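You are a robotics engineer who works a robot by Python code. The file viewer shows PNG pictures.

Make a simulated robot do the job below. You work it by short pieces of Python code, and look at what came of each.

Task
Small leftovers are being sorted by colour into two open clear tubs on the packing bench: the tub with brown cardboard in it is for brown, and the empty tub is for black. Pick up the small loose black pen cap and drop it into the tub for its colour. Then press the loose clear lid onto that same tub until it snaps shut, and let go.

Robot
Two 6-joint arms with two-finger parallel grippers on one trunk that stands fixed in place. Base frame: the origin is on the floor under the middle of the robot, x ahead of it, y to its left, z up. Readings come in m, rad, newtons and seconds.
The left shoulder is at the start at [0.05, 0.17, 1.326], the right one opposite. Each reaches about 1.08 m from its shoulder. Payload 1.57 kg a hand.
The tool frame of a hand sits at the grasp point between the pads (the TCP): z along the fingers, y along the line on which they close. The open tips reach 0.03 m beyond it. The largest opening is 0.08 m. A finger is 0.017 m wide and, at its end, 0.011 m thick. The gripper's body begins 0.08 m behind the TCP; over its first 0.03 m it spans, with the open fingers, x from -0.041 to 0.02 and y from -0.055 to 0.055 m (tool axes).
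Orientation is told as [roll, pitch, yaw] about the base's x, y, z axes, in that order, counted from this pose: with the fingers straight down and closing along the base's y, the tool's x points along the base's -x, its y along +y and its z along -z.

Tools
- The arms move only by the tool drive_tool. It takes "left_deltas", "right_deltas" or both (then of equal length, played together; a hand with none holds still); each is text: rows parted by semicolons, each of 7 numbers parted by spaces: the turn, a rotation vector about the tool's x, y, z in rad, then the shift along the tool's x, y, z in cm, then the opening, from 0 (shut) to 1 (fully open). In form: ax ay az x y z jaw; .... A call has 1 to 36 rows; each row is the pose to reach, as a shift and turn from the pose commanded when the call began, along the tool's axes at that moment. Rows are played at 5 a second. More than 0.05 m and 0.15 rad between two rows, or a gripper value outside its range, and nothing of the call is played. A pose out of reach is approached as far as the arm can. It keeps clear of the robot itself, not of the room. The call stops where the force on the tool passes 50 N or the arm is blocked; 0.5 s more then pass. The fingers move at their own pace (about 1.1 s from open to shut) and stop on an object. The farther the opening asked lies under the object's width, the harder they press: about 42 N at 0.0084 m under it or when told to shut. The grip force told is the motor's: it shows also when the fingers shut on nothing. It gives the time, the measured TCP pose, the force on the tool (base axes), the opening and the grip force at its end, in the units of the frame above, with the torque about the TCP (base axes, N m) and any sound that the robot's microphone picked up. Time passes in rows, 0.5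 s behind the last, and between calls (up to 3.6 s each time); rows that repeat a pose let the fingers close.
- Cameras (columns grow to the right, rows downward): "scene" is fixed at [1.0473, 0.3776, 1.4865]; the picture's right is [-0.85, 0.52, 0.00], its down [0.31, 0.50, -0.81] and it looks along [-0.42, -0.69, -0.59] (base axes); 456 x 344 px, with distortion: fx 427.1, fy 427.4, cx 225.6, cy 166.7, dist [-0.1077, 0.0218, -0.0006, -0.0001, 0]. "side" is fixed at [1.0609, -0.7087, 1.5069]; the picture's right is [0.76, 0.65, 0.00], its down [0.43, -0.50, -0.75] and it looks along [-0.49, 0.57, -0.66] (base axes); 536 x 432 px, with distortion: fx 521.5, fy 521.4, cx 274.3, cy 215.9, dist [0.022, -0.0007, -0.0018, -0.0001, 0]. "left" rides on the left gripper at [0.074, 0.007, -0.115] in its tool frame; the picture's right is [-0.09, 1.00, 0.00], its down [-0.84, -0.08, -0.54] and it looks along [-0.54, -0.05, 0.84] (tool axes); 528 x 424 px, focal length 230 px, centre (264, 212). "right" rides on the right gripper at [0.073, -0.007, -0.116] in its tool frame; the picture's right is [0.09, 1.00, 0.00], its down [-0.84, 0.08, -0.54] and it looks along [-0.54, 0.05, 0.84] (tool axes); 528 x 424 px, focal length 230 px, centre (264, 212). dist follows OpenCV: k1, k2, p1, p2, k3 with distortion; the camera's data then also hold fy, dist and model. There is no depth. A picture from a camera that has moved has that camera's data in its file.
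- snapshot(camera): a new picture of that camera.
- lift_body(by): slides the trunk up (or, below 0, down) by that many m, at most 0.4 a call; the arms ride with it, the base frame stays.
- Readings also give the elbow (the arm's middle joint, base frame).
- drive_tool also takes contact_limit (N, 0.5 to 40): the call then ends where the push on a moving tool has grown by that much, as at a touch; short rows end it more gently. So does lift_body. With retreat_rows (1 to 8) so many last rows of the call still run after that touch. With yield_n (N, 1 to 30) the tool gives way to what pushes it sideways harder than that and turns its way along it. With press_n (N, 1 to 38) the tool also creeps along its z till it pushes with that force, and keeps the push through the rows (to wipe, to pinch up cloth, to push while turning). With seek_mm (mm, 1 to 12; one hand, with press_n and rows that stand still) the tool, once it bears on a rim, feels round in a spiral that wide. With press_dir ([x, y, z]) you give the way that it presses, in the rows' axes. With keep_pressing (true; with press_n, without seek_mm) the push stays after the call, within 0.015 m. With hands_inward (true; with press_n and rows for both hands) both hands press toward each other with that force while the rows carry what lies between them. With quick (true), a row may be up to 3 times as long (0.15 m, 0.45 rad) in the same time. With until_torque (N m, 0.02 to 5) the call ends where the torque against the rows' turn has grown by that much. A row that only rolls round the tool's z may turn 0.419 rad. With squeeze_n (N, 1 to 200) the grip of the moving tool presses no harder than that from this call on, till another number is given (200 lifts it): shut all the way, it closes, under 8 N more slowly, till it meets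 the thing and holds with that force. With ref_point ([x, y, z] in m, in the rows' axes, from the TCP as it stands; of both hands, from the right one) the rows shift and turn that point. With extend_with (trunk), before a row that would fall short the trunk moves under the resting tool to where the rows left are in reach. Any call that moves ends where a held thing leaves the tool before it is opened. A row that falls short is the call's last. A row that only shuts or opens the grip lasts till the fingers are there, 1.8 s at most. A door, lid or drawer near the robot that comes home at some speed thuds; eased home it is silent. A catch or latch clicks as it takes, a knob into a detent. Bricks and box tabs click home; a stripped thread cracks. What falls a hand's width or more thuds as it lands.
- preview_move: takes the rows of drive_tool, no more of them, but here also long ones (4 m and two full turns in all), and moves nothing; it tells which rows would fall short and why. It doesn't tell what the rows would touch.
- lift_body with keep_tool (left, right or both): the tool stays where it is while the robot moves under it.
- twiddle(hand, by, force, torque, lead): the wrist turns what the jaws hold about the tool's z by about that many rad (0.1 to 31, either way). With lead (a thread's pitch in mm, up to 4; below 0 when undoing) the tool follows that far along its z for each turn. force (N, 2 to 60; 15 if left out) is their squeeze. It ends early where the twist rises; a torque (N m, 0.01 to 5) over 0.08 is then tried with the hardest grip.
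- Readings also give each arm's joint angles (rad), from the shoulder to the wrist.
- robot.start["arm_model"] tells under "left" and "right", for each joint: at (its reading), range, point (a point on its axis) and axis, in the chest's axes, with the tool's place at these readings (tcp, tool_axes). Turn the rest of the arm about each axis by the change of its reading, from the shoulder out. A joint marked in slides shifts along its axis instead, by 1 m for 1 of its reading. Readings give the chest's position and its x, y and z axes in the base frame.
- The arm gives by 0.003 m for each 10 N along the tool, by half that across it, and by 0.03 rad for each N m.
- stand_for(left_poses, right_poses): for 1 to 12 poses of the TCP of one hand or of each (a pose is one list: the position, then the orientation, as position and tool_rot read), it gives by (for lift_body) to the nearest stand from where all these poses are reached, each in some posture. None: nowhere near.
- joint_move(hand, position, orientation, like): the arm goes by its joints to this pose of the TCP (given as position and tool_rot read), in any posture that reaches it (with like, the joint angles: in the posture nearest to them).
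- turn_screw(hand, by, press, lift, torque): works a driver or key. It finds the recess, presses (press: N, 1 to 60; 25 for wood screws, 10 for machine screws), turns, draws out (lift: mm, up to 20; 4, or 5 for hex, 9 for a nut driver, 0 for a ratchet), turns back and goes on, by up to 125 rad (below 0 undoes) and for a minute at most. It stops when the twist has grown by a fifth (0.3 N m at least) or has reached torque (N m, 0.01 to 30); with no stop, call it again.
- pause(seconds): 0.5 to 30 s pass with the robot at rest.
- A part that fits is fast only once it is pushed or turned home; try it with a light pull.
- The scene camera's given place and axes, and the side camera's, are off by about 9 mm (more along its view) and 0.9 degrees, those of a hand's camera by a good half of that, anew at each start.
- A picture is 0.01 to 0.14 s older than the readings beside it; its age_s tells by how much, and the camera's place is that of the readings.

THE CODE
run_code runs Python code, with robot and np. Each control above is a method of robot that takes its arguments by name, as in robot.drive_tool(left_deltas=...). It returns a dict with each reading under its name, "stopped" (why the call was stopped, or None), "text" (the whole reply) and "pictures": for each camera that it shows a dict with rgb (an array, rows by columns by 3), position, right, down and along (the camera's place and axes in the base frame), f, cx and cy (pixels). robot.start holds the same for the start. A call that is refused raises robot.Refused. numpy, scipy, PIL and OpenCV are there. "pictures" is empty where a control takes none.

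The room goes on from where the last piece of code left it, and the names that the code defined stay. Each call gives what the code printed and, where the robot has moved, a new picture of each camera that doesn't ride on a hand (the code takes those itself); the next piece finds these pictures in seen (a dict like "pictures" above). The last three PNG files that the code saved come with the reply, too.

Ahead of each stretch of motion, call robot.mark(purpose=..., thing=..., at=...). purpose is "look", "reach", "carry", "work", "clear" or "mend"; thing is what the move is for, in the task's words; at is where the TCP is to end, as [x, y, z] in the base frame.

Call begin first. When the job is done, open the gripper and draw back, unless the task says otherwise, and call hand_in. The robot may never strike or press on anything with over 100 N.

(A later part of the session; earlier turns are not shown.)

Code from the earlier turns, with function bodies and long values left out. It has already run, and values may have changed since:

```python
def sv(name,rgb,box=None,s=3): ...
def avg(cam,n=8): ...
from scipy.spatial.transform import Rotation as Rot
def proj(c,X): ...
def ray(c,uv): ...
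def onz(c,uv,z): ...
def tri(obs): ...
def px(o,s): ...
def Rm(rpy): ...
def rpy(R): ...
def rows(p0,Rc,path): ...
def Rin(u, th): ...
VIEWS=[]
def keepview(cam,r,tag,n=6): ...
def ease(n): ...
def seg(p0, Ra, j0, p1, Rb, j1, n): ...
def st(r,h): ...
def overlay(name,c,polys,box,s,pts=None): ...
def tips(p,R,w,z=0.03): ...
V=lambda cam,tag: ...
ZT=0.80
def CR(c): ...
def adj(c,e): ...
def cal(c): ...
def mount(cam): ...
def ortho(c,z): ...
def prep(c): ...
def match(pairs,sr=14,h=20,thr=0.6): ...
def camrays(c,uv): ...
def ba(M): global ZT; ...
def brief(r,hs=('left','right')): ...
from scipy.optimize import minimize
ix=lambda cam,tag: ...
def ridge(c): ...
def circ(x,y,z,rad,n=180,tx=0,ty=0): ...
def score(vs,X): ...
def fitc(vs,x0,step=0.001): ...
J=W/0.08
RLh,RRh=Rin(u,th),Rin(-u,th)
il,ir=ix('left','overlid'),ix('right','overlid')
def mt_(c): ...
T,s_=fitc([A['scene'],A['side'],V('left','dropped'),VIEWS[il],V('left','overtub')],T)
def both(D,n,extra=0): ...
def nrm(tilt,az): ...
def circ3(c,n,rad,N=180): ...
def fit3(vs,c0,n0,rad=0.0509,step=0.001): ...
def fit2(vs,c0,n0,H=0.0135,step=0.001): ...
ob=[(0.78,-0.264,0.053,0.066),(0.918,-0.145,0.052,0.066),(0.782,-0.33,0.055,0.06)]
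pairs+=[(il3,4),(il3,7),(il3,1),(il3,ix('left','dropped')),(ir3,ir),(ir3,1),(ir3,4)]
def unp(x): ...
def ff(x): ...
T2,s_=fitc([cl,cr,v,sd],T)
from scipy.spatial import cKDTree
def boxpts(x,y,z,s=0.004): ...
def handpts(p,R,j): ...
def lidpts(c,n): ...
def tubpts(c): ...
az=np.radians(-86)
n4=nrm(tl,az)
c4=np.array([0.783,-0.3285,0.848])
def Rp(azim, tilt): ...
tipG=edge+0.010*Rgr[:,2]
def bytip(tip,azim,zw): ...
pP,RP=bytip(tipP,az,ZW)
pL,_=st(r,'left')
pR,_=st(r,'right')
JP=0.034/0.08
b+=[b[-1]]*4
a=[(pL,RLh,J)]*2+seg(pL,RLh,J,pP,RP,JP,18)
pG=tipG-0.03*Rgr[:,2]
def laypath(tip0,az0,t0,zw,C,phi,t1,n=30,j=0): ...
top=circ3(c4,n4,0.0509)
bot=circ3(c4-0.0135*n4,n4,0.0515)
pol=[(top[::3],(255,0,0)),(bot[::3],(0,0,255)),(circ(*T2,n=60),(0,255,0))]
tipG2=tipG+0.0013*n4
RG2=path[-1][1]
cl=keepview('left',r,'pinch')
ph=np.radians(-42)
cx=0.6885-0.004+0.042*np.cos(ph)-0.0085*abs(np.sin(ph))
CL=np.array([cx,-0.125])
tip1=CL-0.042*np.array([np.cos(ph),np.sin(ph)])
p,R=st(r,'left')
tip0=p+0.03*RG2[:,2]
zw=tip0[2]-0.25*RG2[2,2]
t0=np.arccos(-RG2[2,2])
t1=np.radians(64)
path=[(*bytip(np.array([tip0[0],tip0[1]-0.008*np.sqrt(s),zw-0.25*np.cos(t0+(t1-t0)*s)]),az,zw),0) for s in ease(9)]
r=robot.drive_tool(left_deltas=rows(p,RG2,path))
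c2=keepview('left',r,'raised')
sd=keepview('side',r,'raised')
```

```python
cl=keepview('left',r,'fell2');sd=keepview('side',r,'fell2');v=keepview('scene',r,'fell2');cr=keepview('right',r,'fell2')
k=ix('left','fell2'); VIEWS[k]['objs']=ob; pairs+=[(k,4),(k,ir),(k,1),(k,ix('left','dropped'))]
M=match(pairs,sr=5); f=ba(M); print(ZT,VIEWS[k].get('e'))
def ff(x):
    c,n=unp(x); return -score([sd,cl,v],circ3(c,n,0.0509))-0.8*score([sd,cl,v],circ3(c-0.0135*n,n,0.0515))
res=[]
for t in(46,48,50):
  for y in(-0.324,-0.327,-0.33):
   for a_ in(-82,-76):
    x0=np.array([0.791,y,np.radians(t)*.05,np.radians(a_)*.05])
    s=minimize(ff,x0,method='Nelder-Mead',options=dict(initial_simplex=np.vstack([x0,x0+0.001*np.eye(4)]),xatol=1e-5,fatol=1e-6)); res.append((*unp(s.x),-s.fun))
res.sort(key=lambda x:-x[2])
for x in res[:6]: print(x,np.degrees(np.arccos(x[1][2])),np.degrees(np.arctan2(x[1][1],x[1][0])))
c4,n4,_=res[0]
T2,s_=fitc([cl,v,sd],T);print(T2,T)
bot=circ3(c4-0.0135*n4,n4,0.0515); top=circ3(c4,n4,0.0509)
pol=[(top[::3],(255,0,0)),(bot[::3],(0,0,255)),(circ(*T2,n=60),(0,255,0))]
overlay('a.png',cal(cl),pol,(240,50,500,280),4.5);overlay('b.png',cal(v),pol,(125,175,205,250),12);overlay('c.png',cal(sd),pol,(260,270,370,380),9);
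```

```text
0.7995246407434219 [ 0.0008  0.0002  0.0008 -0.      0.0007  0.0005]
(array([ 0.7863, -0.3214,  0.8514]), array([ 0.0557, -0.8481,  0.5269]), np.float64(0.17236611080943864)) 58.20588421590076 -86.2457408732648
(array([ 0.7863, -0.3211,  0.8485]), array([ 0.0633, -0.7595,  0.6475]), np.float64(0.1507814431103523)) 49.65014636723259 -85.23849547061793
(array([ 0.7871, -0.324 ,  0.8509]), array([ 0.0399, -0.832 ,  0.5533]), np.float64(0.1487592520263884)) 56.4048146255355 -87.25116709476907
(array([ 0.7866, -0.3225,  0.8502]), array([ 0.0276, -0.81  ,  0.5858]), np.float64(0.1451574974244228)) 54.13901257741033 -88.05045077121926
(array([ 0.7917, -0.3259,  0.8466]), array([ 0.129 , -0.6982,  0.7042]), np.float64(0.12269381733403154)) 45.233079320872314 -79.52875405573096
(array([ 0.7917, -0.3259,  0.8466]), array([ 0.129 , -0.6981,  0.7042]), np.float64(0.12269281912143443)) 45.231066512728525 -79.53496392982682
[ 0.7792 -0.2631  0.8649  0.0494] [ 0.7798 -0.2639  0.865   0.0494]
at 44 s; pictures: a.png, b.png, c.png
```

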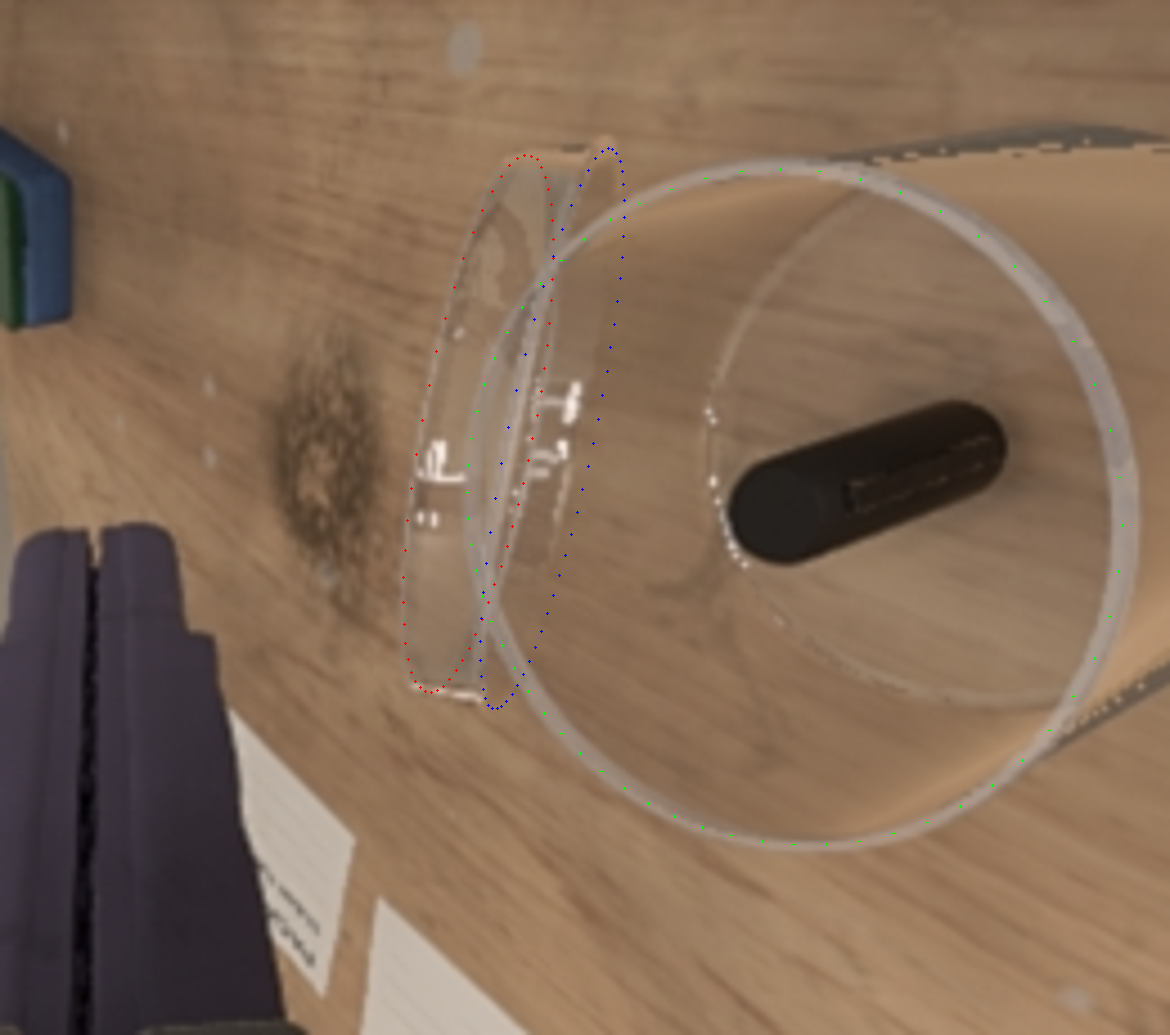

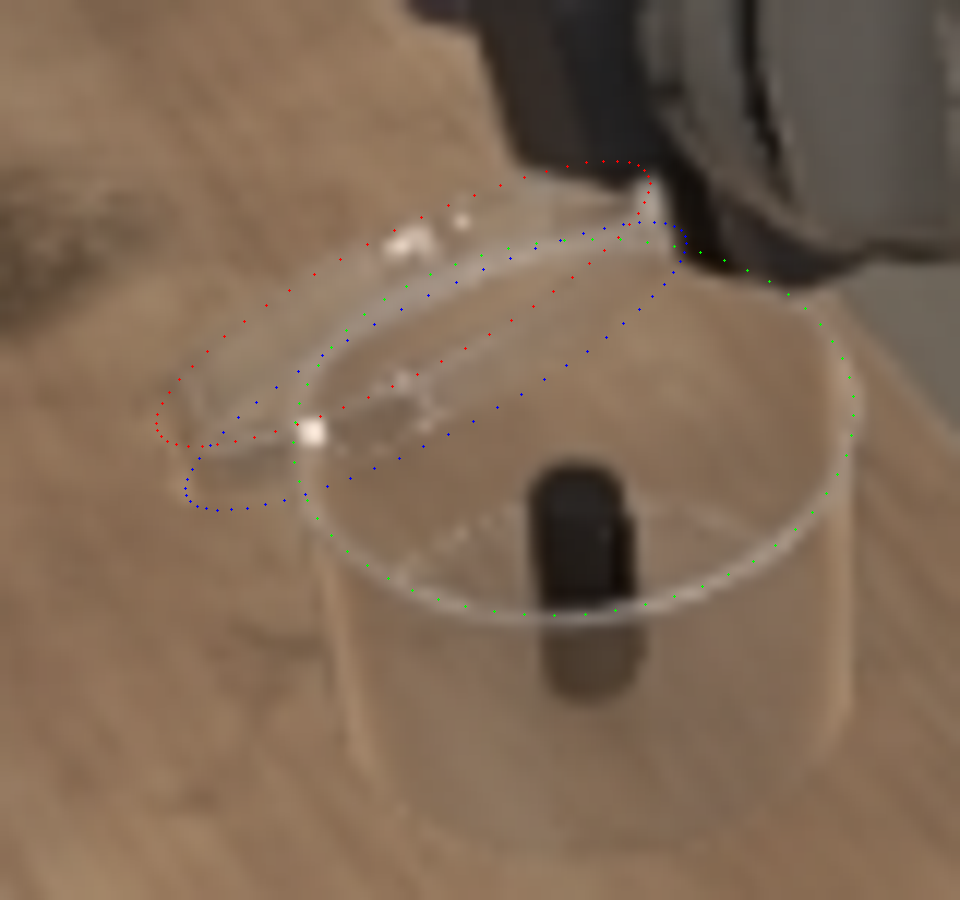

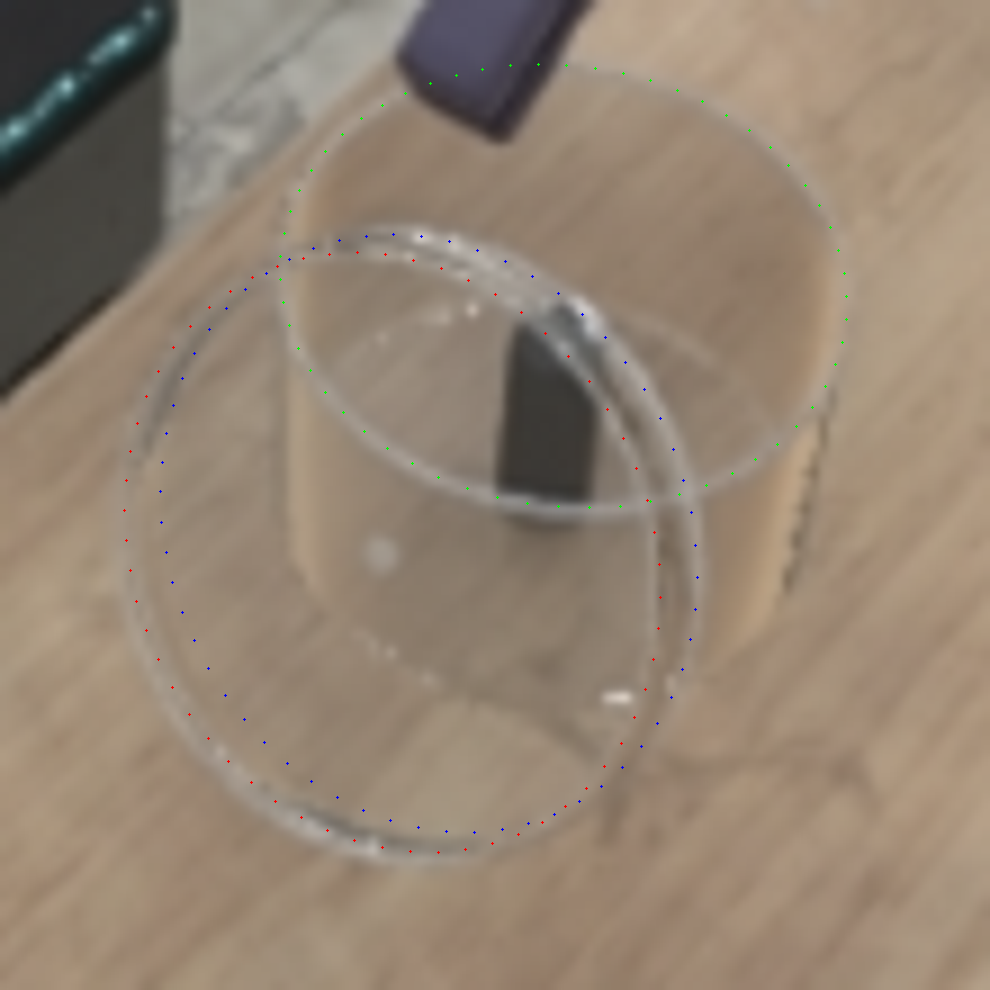

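```python
p,R=st(r,'left'); tip0=p+0.03*R[:,2]; zw=tip0[2]-0.25*R[2,2]; t0=np.arccos(-R[2,2]); print(tip0,zw,np.degrees(t0))
capxy=tri([(cal(cl),px((240,50),4.5)(783,513)),(cal(v),px((125,175),12)(577,490))]);print(capxy)
cappts=np.vstack([circ(capxy[0][0],capxy[0][1],z,0.0095,20) for z in np.linspace(0.8,0.844,10)])
sm=lambda t:(lambda q:q*q*(3-2*q))(np.clip(t,0,1))
JI=0.038/0.08
def inpath(y1,y2,n=27):
    out=[]
    for t in np.arange(1,n+1)/n:
        tt=t0*(1-sm((t-0.22)/0.78)); s=sm(t/0.62); azi=az+(np.radians(-90)-az)*s
        Rr_=Rp(azi,tt)@Rot.from_rotvec([0,0,np.pi/2*s]).as_matrix()
        s2=sm(t/0.42); xy=tip0[:2]+(np.array([0.7798,y1])-tip0[:2])*s2+[0,(y2-y1)*sm((t-0.7)/0.3)]
        tip=np.array([*xy,zw-0.25*np.cos(tt)]); out.append((tip-0.03*Rr_[:,2],Rr_,JI*sm(t/0.45)))
    return out
E={k:cKDTree(x) for k,x in dict(lid=lidpts(c4,n4),tub=tubpts(T2)*[.97,.97,1]+np.r_[T2[:2]*.03,0],cap=cappts).items()}
for y1 in(-0.262,-0.259,-0.256):
    path=inpath(y1,-0.25); print(y1,{k:round(min(e.query(handpts(*x))[0].min() for x in path),4) for k,e in E.items()})
print(rpy(path[-1][1]),path[-1][0],max(Rot.from_matrix(x[1].T@y[1]).magnitude() for x,y in zip(path,path[1:])))
print(robot.preview_move(left_deltas=rows(p,R,path))['text'])
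```

```text
[ 0.7807 -0.3045  0.9469] 1.0602909471314002 63.02541578780469
(array([ 0.7797, -0.263 ,  0.8477]), [array([-0.9,  0.2]), array([0.2, 0.2])])
-0.262 {'lid': np.float64(0.0154), 'tub': np.float64(0.0029), 'cap': np.float64(0.0094)}
-0.259 {'lid': np.float64(0.0184), 'tub': np.float64(0.0018), 'cap': np.float64(0.0094)}
-0.256 {'lid': np.float64(0.0213), 'tub': np.float64(0.0007), 'cap': np.float64(0.0094)}
[ 0.      0.     -1.5708] [ 0.7798 -0.25    0.8403] 0.14801983437112046
every row is in reach
at 44 s; pictures: scene, side
```

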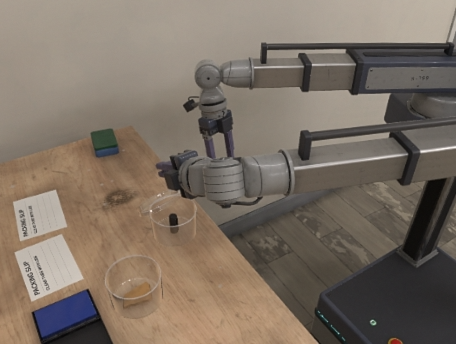

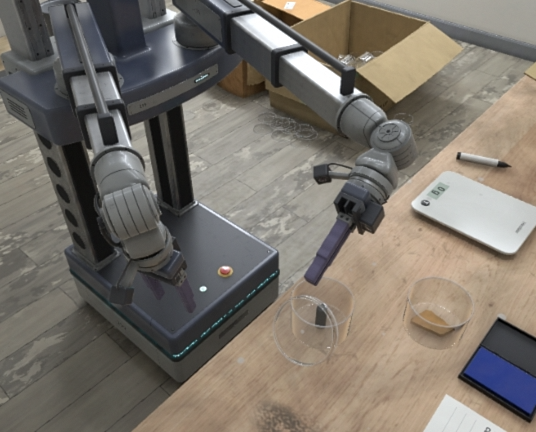

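```python
path=inpath(-0.268,-0.254,n=28); cle={k:round(min(e.query(handpts(*x))[0].min() for x in path),4) for k,e in E.items()};print(cle)
RI=path[-1][1]
if min(cle.values())>0.004:
    robot.mark(purpose='mend',thing='tub for black, to free the clear lid',at=[0.78,-0.145,0.84])
    r=robot.drive_tool(left_deltas=rows(p,R,path),squeeze_n=200); brief(r,['left'])
    cl=keepview('left',r,'intub');sd=keepview('side',r,'intub')
    sv('a.png',cl['rgb'],(130,60,400,300),4);sv('b.png',sd['rgb'],(250,220,400,380),6)
```

```text
{'lid': np.float64(0.0103), 'tub': np.float64(0.006), 'cap': np.float64(0.0094)}
t 50.3 stopped None chest z 1.0603
left [0.7804, -0.254, 0.8398] [-0.003, -0.006, -1.566] F [0.8, 0.4, 0.6] T [0.0, -0.01, 0.01] w 0.0373 0.1
at 50 s; pictures: scene, side, a.png, b.png
```

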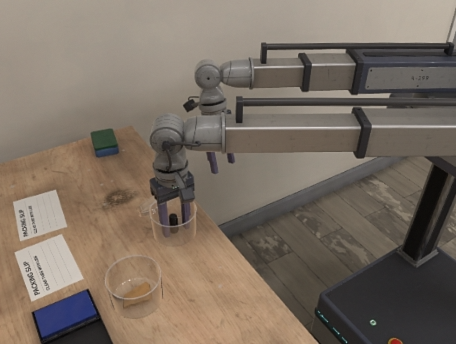

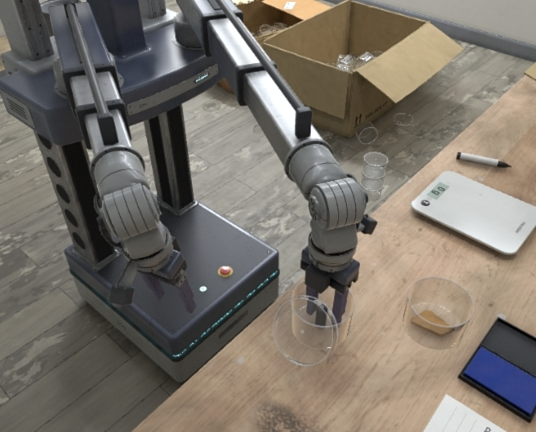

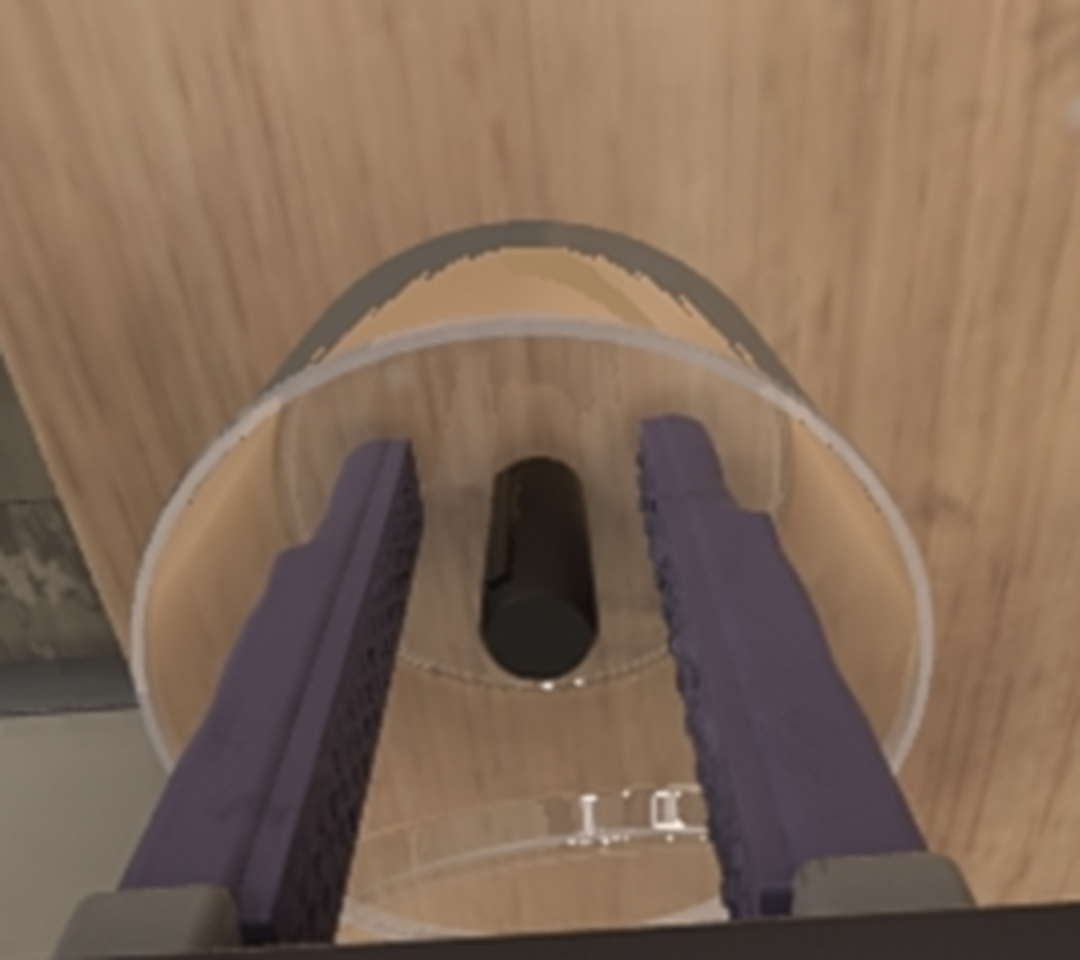

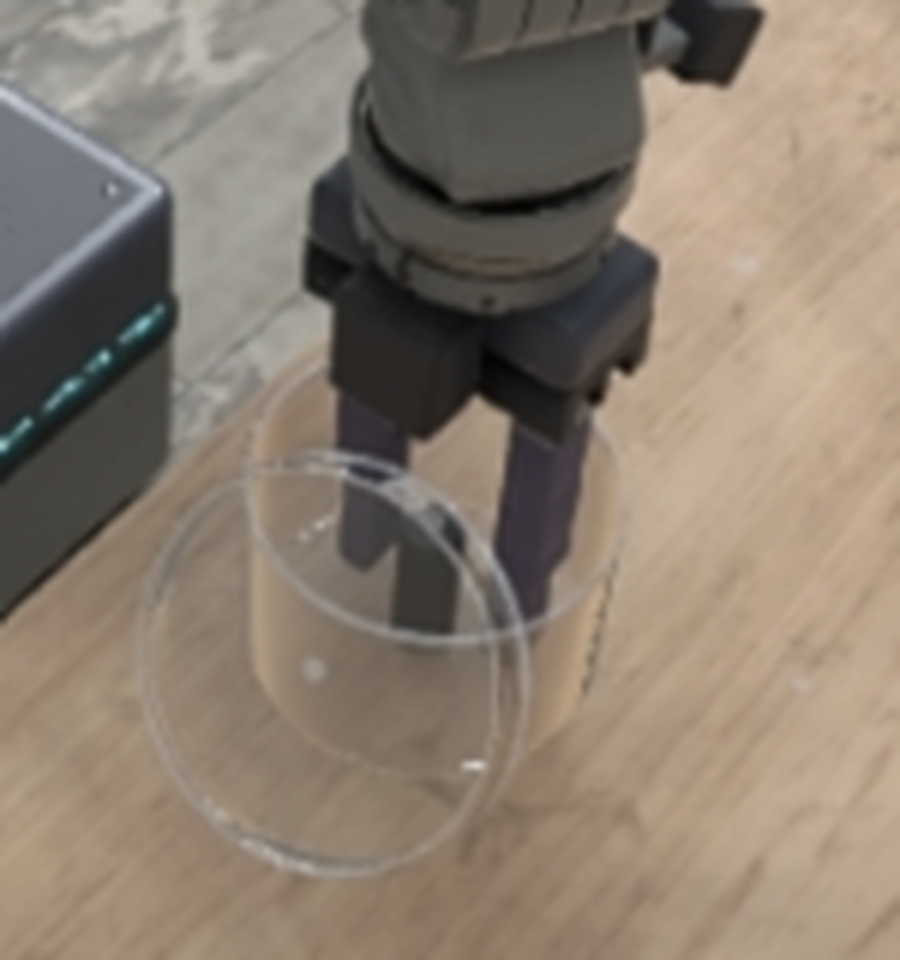

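```python
def trap(n,k=3):
    v=np.minimum(1,np.minimum((np.arange(n)+0.5)/k,(n-np.arange(n)-0.5)/k)); return np.cumsum(v)/v.sum()
p,_=st(r,'left'); JI=0.044/0.08
r=robot.drive_tool(left_deltas=rows(p,RI,[(p+[0,0.10*s,0],RI,JI) for s in trap(20)])); brief(r,['left'])
cl=keepview('left',r,'pulled');sd=keepview('side',r,'pulled');v=keepview('scene',r,'pulled')
sv('a.png',cl['rgb'],(130,60,400,300),4);sv('b.png',sd['rgb'],(250,200,430,380),6)
```

```text
t 54.6 stopped None chest z 1.0603
left [0.7798, -0.1546, 0.8403] [-0.004, -0.006, -1.566] F [-0.2, 0.1, -0.2] T [-0.01, 0.02, 0.0] w 0.0445 0.1
at 55 s; pictures: scene, side, a.png, b.png
```

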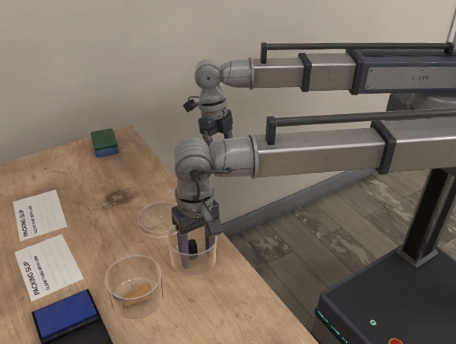

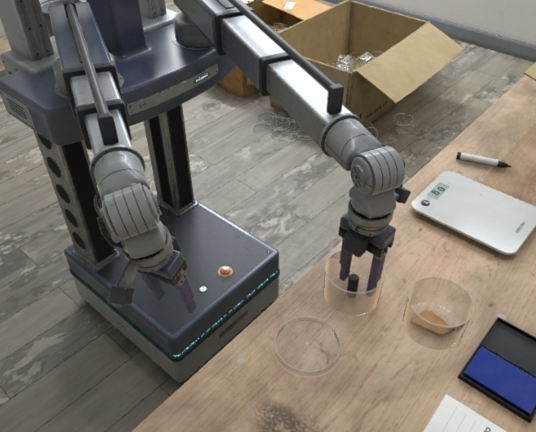

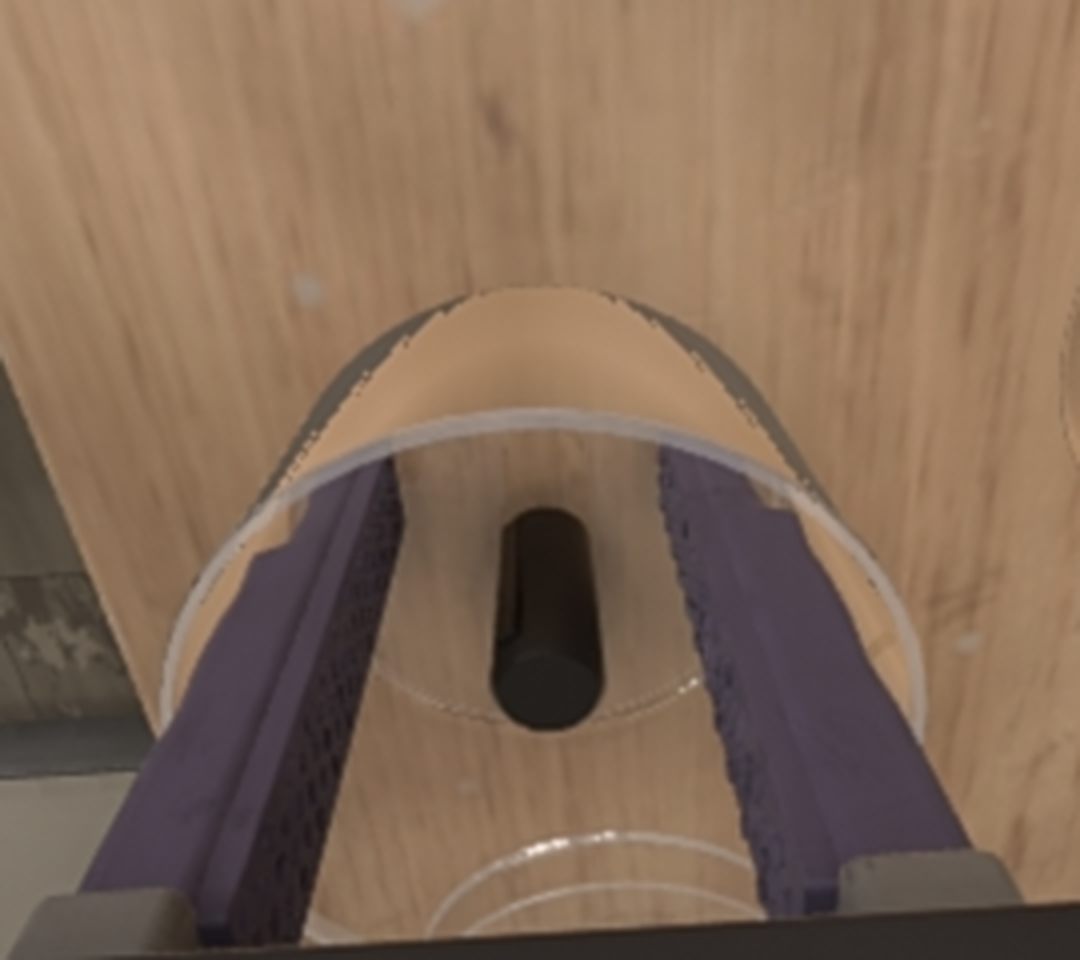

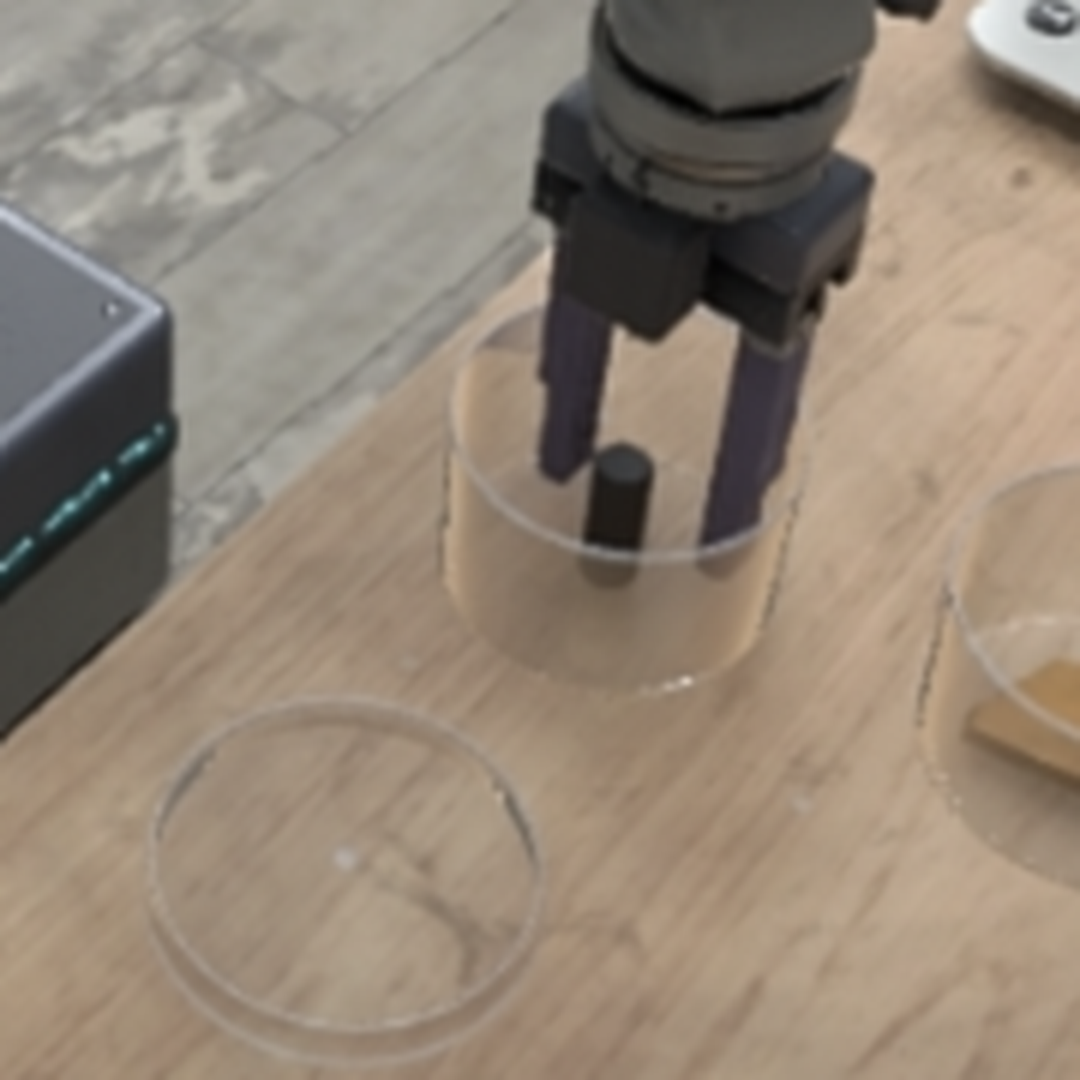

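```python
g=onz(cal(sd),px((250,200),6)(346,858),0.812);print(g)
Lt,s_=fitc([sd,v],[g[0],g[1],0.8135,0.0509]);print(Lt,s_)
res=[fitc([sd,v,cl],[0.78,y,0.865,0.0494]) for y in(-0.172,-0.176,-0.18)];res.sort(key=lambda x:-x[1]);T3=res[0][0];print(res)
```

```text
[ 0.7896 -0.31    0.812 ]
[ 0.7897 -0.3102  0.8145  0.051 ] 0.09883587556916672
[(array([ 0.7814, -0.1746,  0.8657,  0.0498]), np.float64(0.17439649529308526)), (array([ 0.7815, -0.1745,  0.8655,  0.0497]), np.float64(0.1743861140575862)), (array([ 0.7815, -0.1745,  0.8655,  0.0497]), np.float64(0.17438452930751824))]
at 55 s; pictures: none, as the robot has not moved
```

```python
p,_=st(r,'left'); d=np.r_[Lt[:2]-T3[:2],0]; d/=np.linalg.norm(d)
p1=np.array([T3[0],T3[1],p[2]])+d*(0.100+0.020); p2=p1+[-0.006,0.040+0.034,0]
robot.mark(purpose='mend',thing='tub for black, back to its place',at=[float(x) for x in p2])
path=[(p+(p1-p)*s,RI,JI) for s in trap(22)]+[(p1+(p2-p1)*s,RI,JI) for s in trap(13)]
r=robot.drive_tool(left_deltas=rows(p,RI,path)); brief(r,['left'])
cl=keepview('left',r,'back');sd=keepview('side',r,'back');v=keepview('scene',r,'back')
sv('a.png',cl['rgb'],(130,60,400,300),4);sv('b.png',sd['rgb'],(220,230,410,420),6)
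```

```text
t 62.0 stopped None chest z 1.0603
left [0.7826, -0.2216, 0.8393] [-0.004, -0.006, -1.566] F [-0.4, -0.2, -0.2] T [-0.01, 0.0, -0.02] w 0.0445 0.2
at 62 s; pictures: scene, side, a.png, b.png
```

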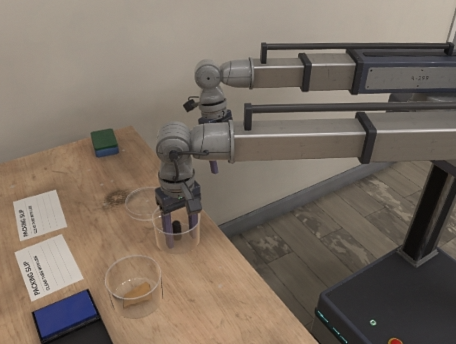

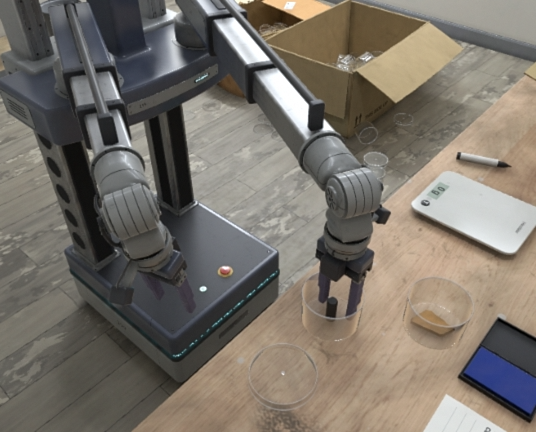

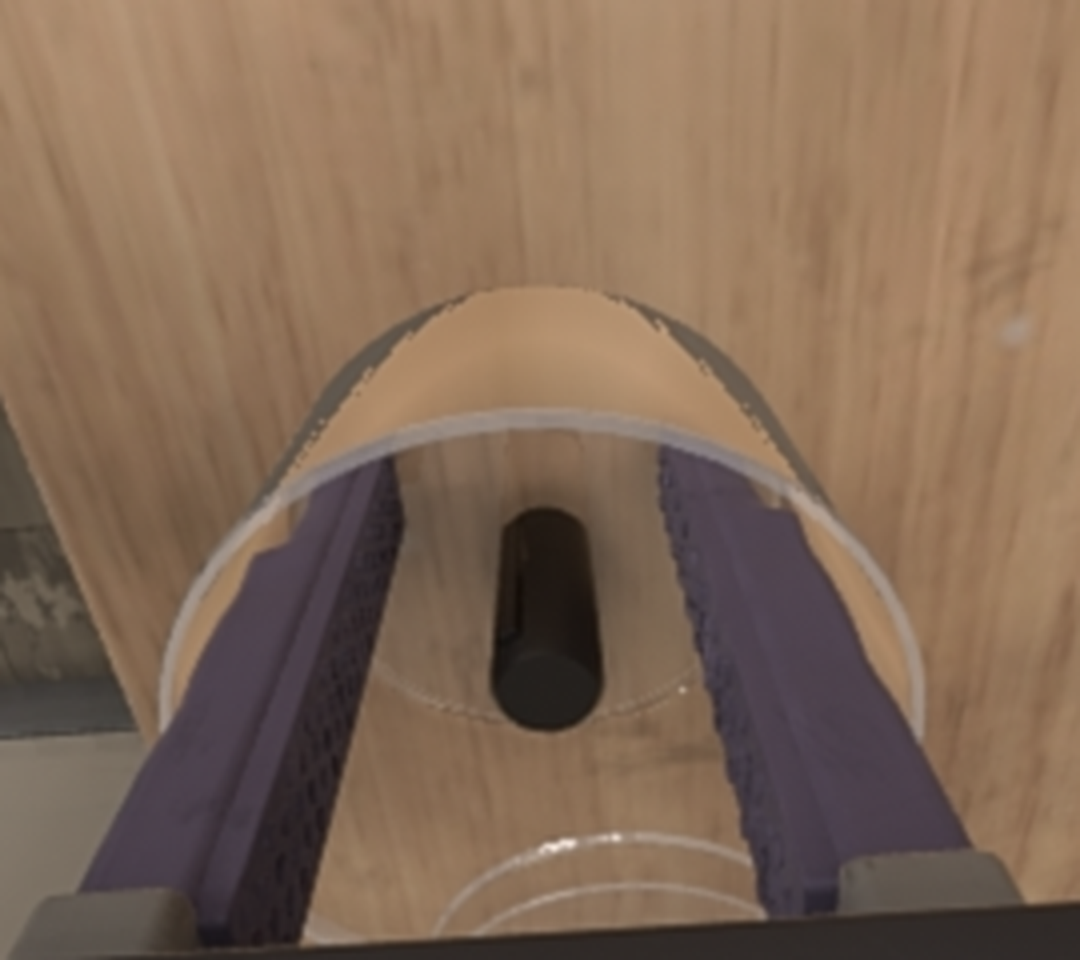

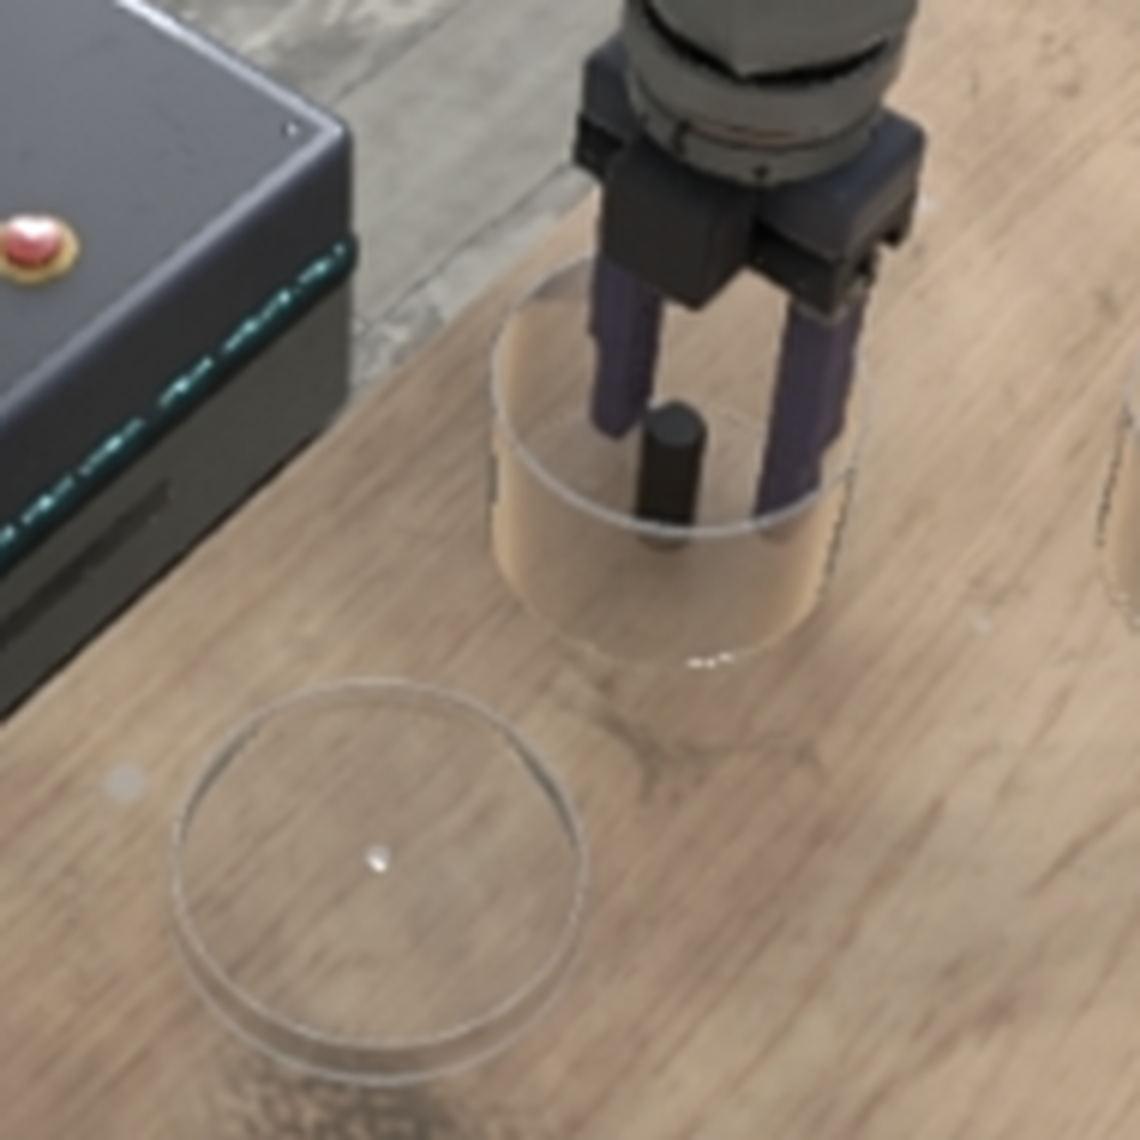

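```python
p,_=st(r,'left')
robot.mark(purpose='clear',thing='tub for black',at=[float(p[0]),float(p[1]-0.008),0.915])
r=robot.drive_tool(left_deltas=rows(p,RI,[(p+[0.001*s,-0.008*s,0],RI,0.5) for s in(0.5,1)]))
r=robot.lift_body(by=0.075); brief(r)
cl=keepview('left',r,'out');sd=keepview('side',r,'out');v=keepview('scene',r,'out')
g=onz(cal(sd),px((220,230),6)(377,858),0.812);print(g)
ob=[(0.784,-0.241,0.053,0.066),(0.918,-0.145,0.052,0.066),(g[0],g[1],0.056,0.015)]
k=ix('left','out'); VIEWS[k]['objs']=ob; pairs+=[(k,4),(k,7),(k,1),(k,ix('left','dropped'))]
M=match(pairs,sr=5); f=ba(M); print(ZT,VIEWS[k].get('e'))
Lt,s_=fitc([sd,v,cl],[g[0],g[1],0.8135,0.0509]);print(Lt,s_)
res=[fitc([sd,v,cl],[0.784,y,0.865,0.0494]) for y in(-0.239,-0.242)];res.sort(key=lambda x:-x[1]);T3=res[0][0];print(res)
overlay('a.png',cal(cl),[(circ(*T3,n=60),(0,255,0)),(circ(*Lt,n=60),(255,0,0))],(160,60,370,300),5);
```

```text
t 64.5 stopped None chest z 1.1351
left [0.7836, -0.23, 0.9137] [-0.004, -0.004, -1.566] F [1.0, -0.3, -0.2] T [0.01, 0.01, -0.02] w 0.0404 0.1
right [0.575, -0.3992, 0.9184] [0.0, -0.213, 1.834] F [0.3, 0.4, -1.1] T [-0.01, 0.02, -0.03] w 0.0517 0.0
[ 0.7944 -0.3767  0.812 ]
0.7995236918889473 [-0.0001  0.0002  0.0001 -0.0002 -0.0007  0.0007]
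[ 0.7944 -0.3761  0.8142  0.051 ] 0.17858520749605733
[(array([ 0.7834, -0.2392,  0.8651,  0.0494]), np.float64(0.23527900949666286)), (array([ 0.7834, -0.2392,  0.8651,  0.0494]), np.float64(0.23527852374198638))]
at 64 s; pictures: scene, side, a.png
```

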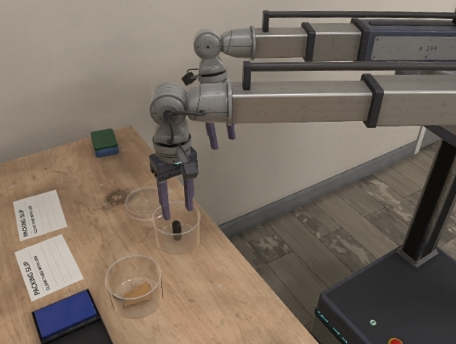

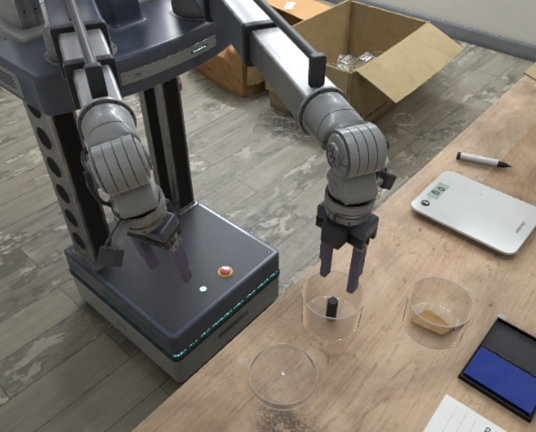

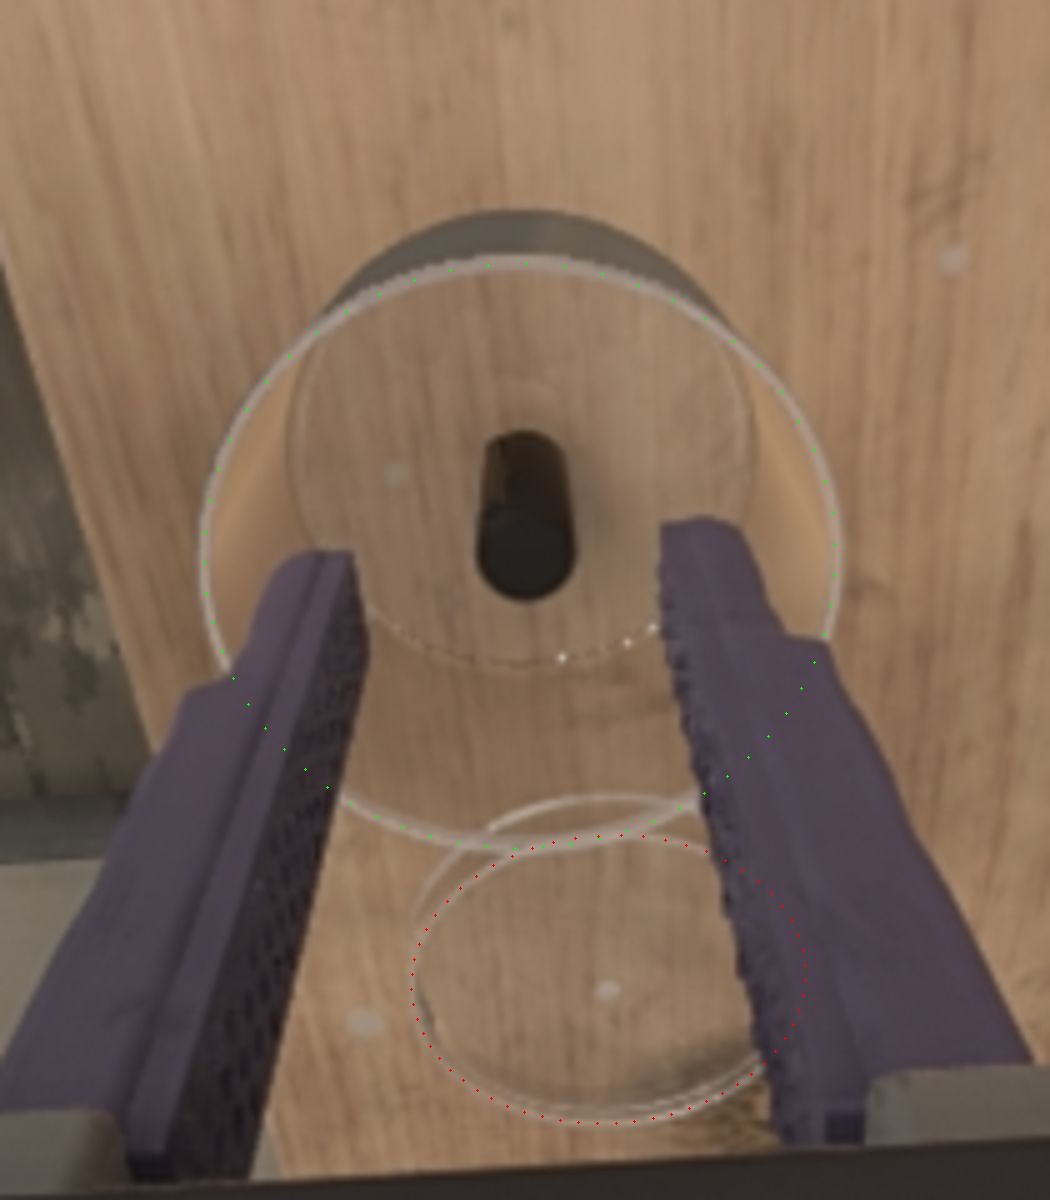

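```python
LID=np.array([*Lt[:2],0]); TUB=np.array([*T3[:2],0]); RL=0.0522
ang=np.radians(10); th=np.radians(9); u=np.array([-np.sin(ang),np.cos(ang),0]); W=0.062; J0=J; J=W/0.08
dc=np.sqrt(RL**2-(W/2)**2)+0.03*np.sin(th)+0.0085*np.cos(th); print(dc)
RR0=RRh; RLh,RRh=Rin(u,th),Rin(-u,th)
pL,RLm=st(r,'left');pR,_=st(r,'right')
a=seg(pL,RLm,0.5,LID+u*(dc+0.005),RLh,J,12); b=seg(pR,RR0,J0,LID-u*(dc+0.005),RRh,J,12)
zl,zr=a[-1][0][2],b[-1][0][2]; print(zl,zr)
a2=a+[(C+u*(dc-0.008)+[0,0,zl],RLh,J) for C in np.linspace(LID,TUB,8)]; b2=b+[(C-u*(dc-0.008)+[0,0,zr],RRh,J) for C in np.linspace(LID,TUB,8)]
pv=robot.preview_move(left_deltas=rows(pL,RLm,a2),right_deltas=rows(pR,RR0,b2))['text'];print(pv)
ct=cKDTree(tubpts(T3)).query(handpts(np.array([*a[-1][0][:2],0.833]),RLh,J))[0].min(); hh=min(cKDTree(handpts(*x)).query(handpts(*y))[0].min() for x,y in zip(a2,b2)); print(ct,hh)
if pv.startswith('every') and ct>0.008 and hh>0.015:
    robot.mark(purpose='reach',thing='clear lid',at=[*[float(x) for x in (LID-u*dc)[:2]],0.833])
    r=robot.drive_tool(left_deltas=rows(pL,RLm,a),right_deltas=rows(pR,RR0,b)); brief(r)
    eL,eR=st(r,'left')[0]-a[-1][0],st(r,'right')[0]-b[-1][0]; print(eL,eR,rpy(RLh),rpy(RRh))
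    if max(np.linalg.norm(eL[:2]),np.linalg.norm(eR[:2]))<0.003:
        r=robot.lift_body(by=float(0.849-r['left_position'][2])); brief(r)
    cl=keepview('left',r,'near2');cr=keepview('right',r,'near2')
    pol=[(circ(*Lt,n=60),(255,0,0))]
    overlay('a.png',cal(cl),pol,(180,140,350,300),6);overlay('b.png',cal(cr),pol,(180,140,350,300),6)
```

```text
0.05508648004116701
0.9164050450878429 0.9163010372305069
every row is in reach
0.01405337027752981 0.0298198897150931
t 68.2 stopped None chest z 1.1356
left [0.7838, -0.3151, 0.9177] [-0.002, -0.153, -1.404] F [0.8, -1.5, 0.0] T [-0.02, 0.0, -0.01] w 0.06 0.1
right [0.8046, -0.434, 0.9169] [0.004, -0.16, 1.747] F [0.3, 0.8, 0.0] T [-0.01, 0.01, -0.02] w 0.0617 0.1
[-0.0001  0.0018  0.0013] [-0.0002  0.0013  0.0006] [ 0.     -0.1571 -1.3963] [ 0.     -0.1571  1.7453]
t 69.4 stopped None chest z 1.0656
left [0.7841, -0.3164, 0.8468] [-0.002, -0.153, -1.404] F [-0.4, -0.6, 0.9] T [-0.02, -0.02, 0.01] w 0.06 0.1
right [0.8045, -0.4358, 0.8462] [0.004, -0.16, 1.747] F [-0.1, 0.6, -0.4] T [0.01, -0.02, -0.01] w 0.0617 0.1
at 69 s; pictures: scene, side, a.png, b.png
```

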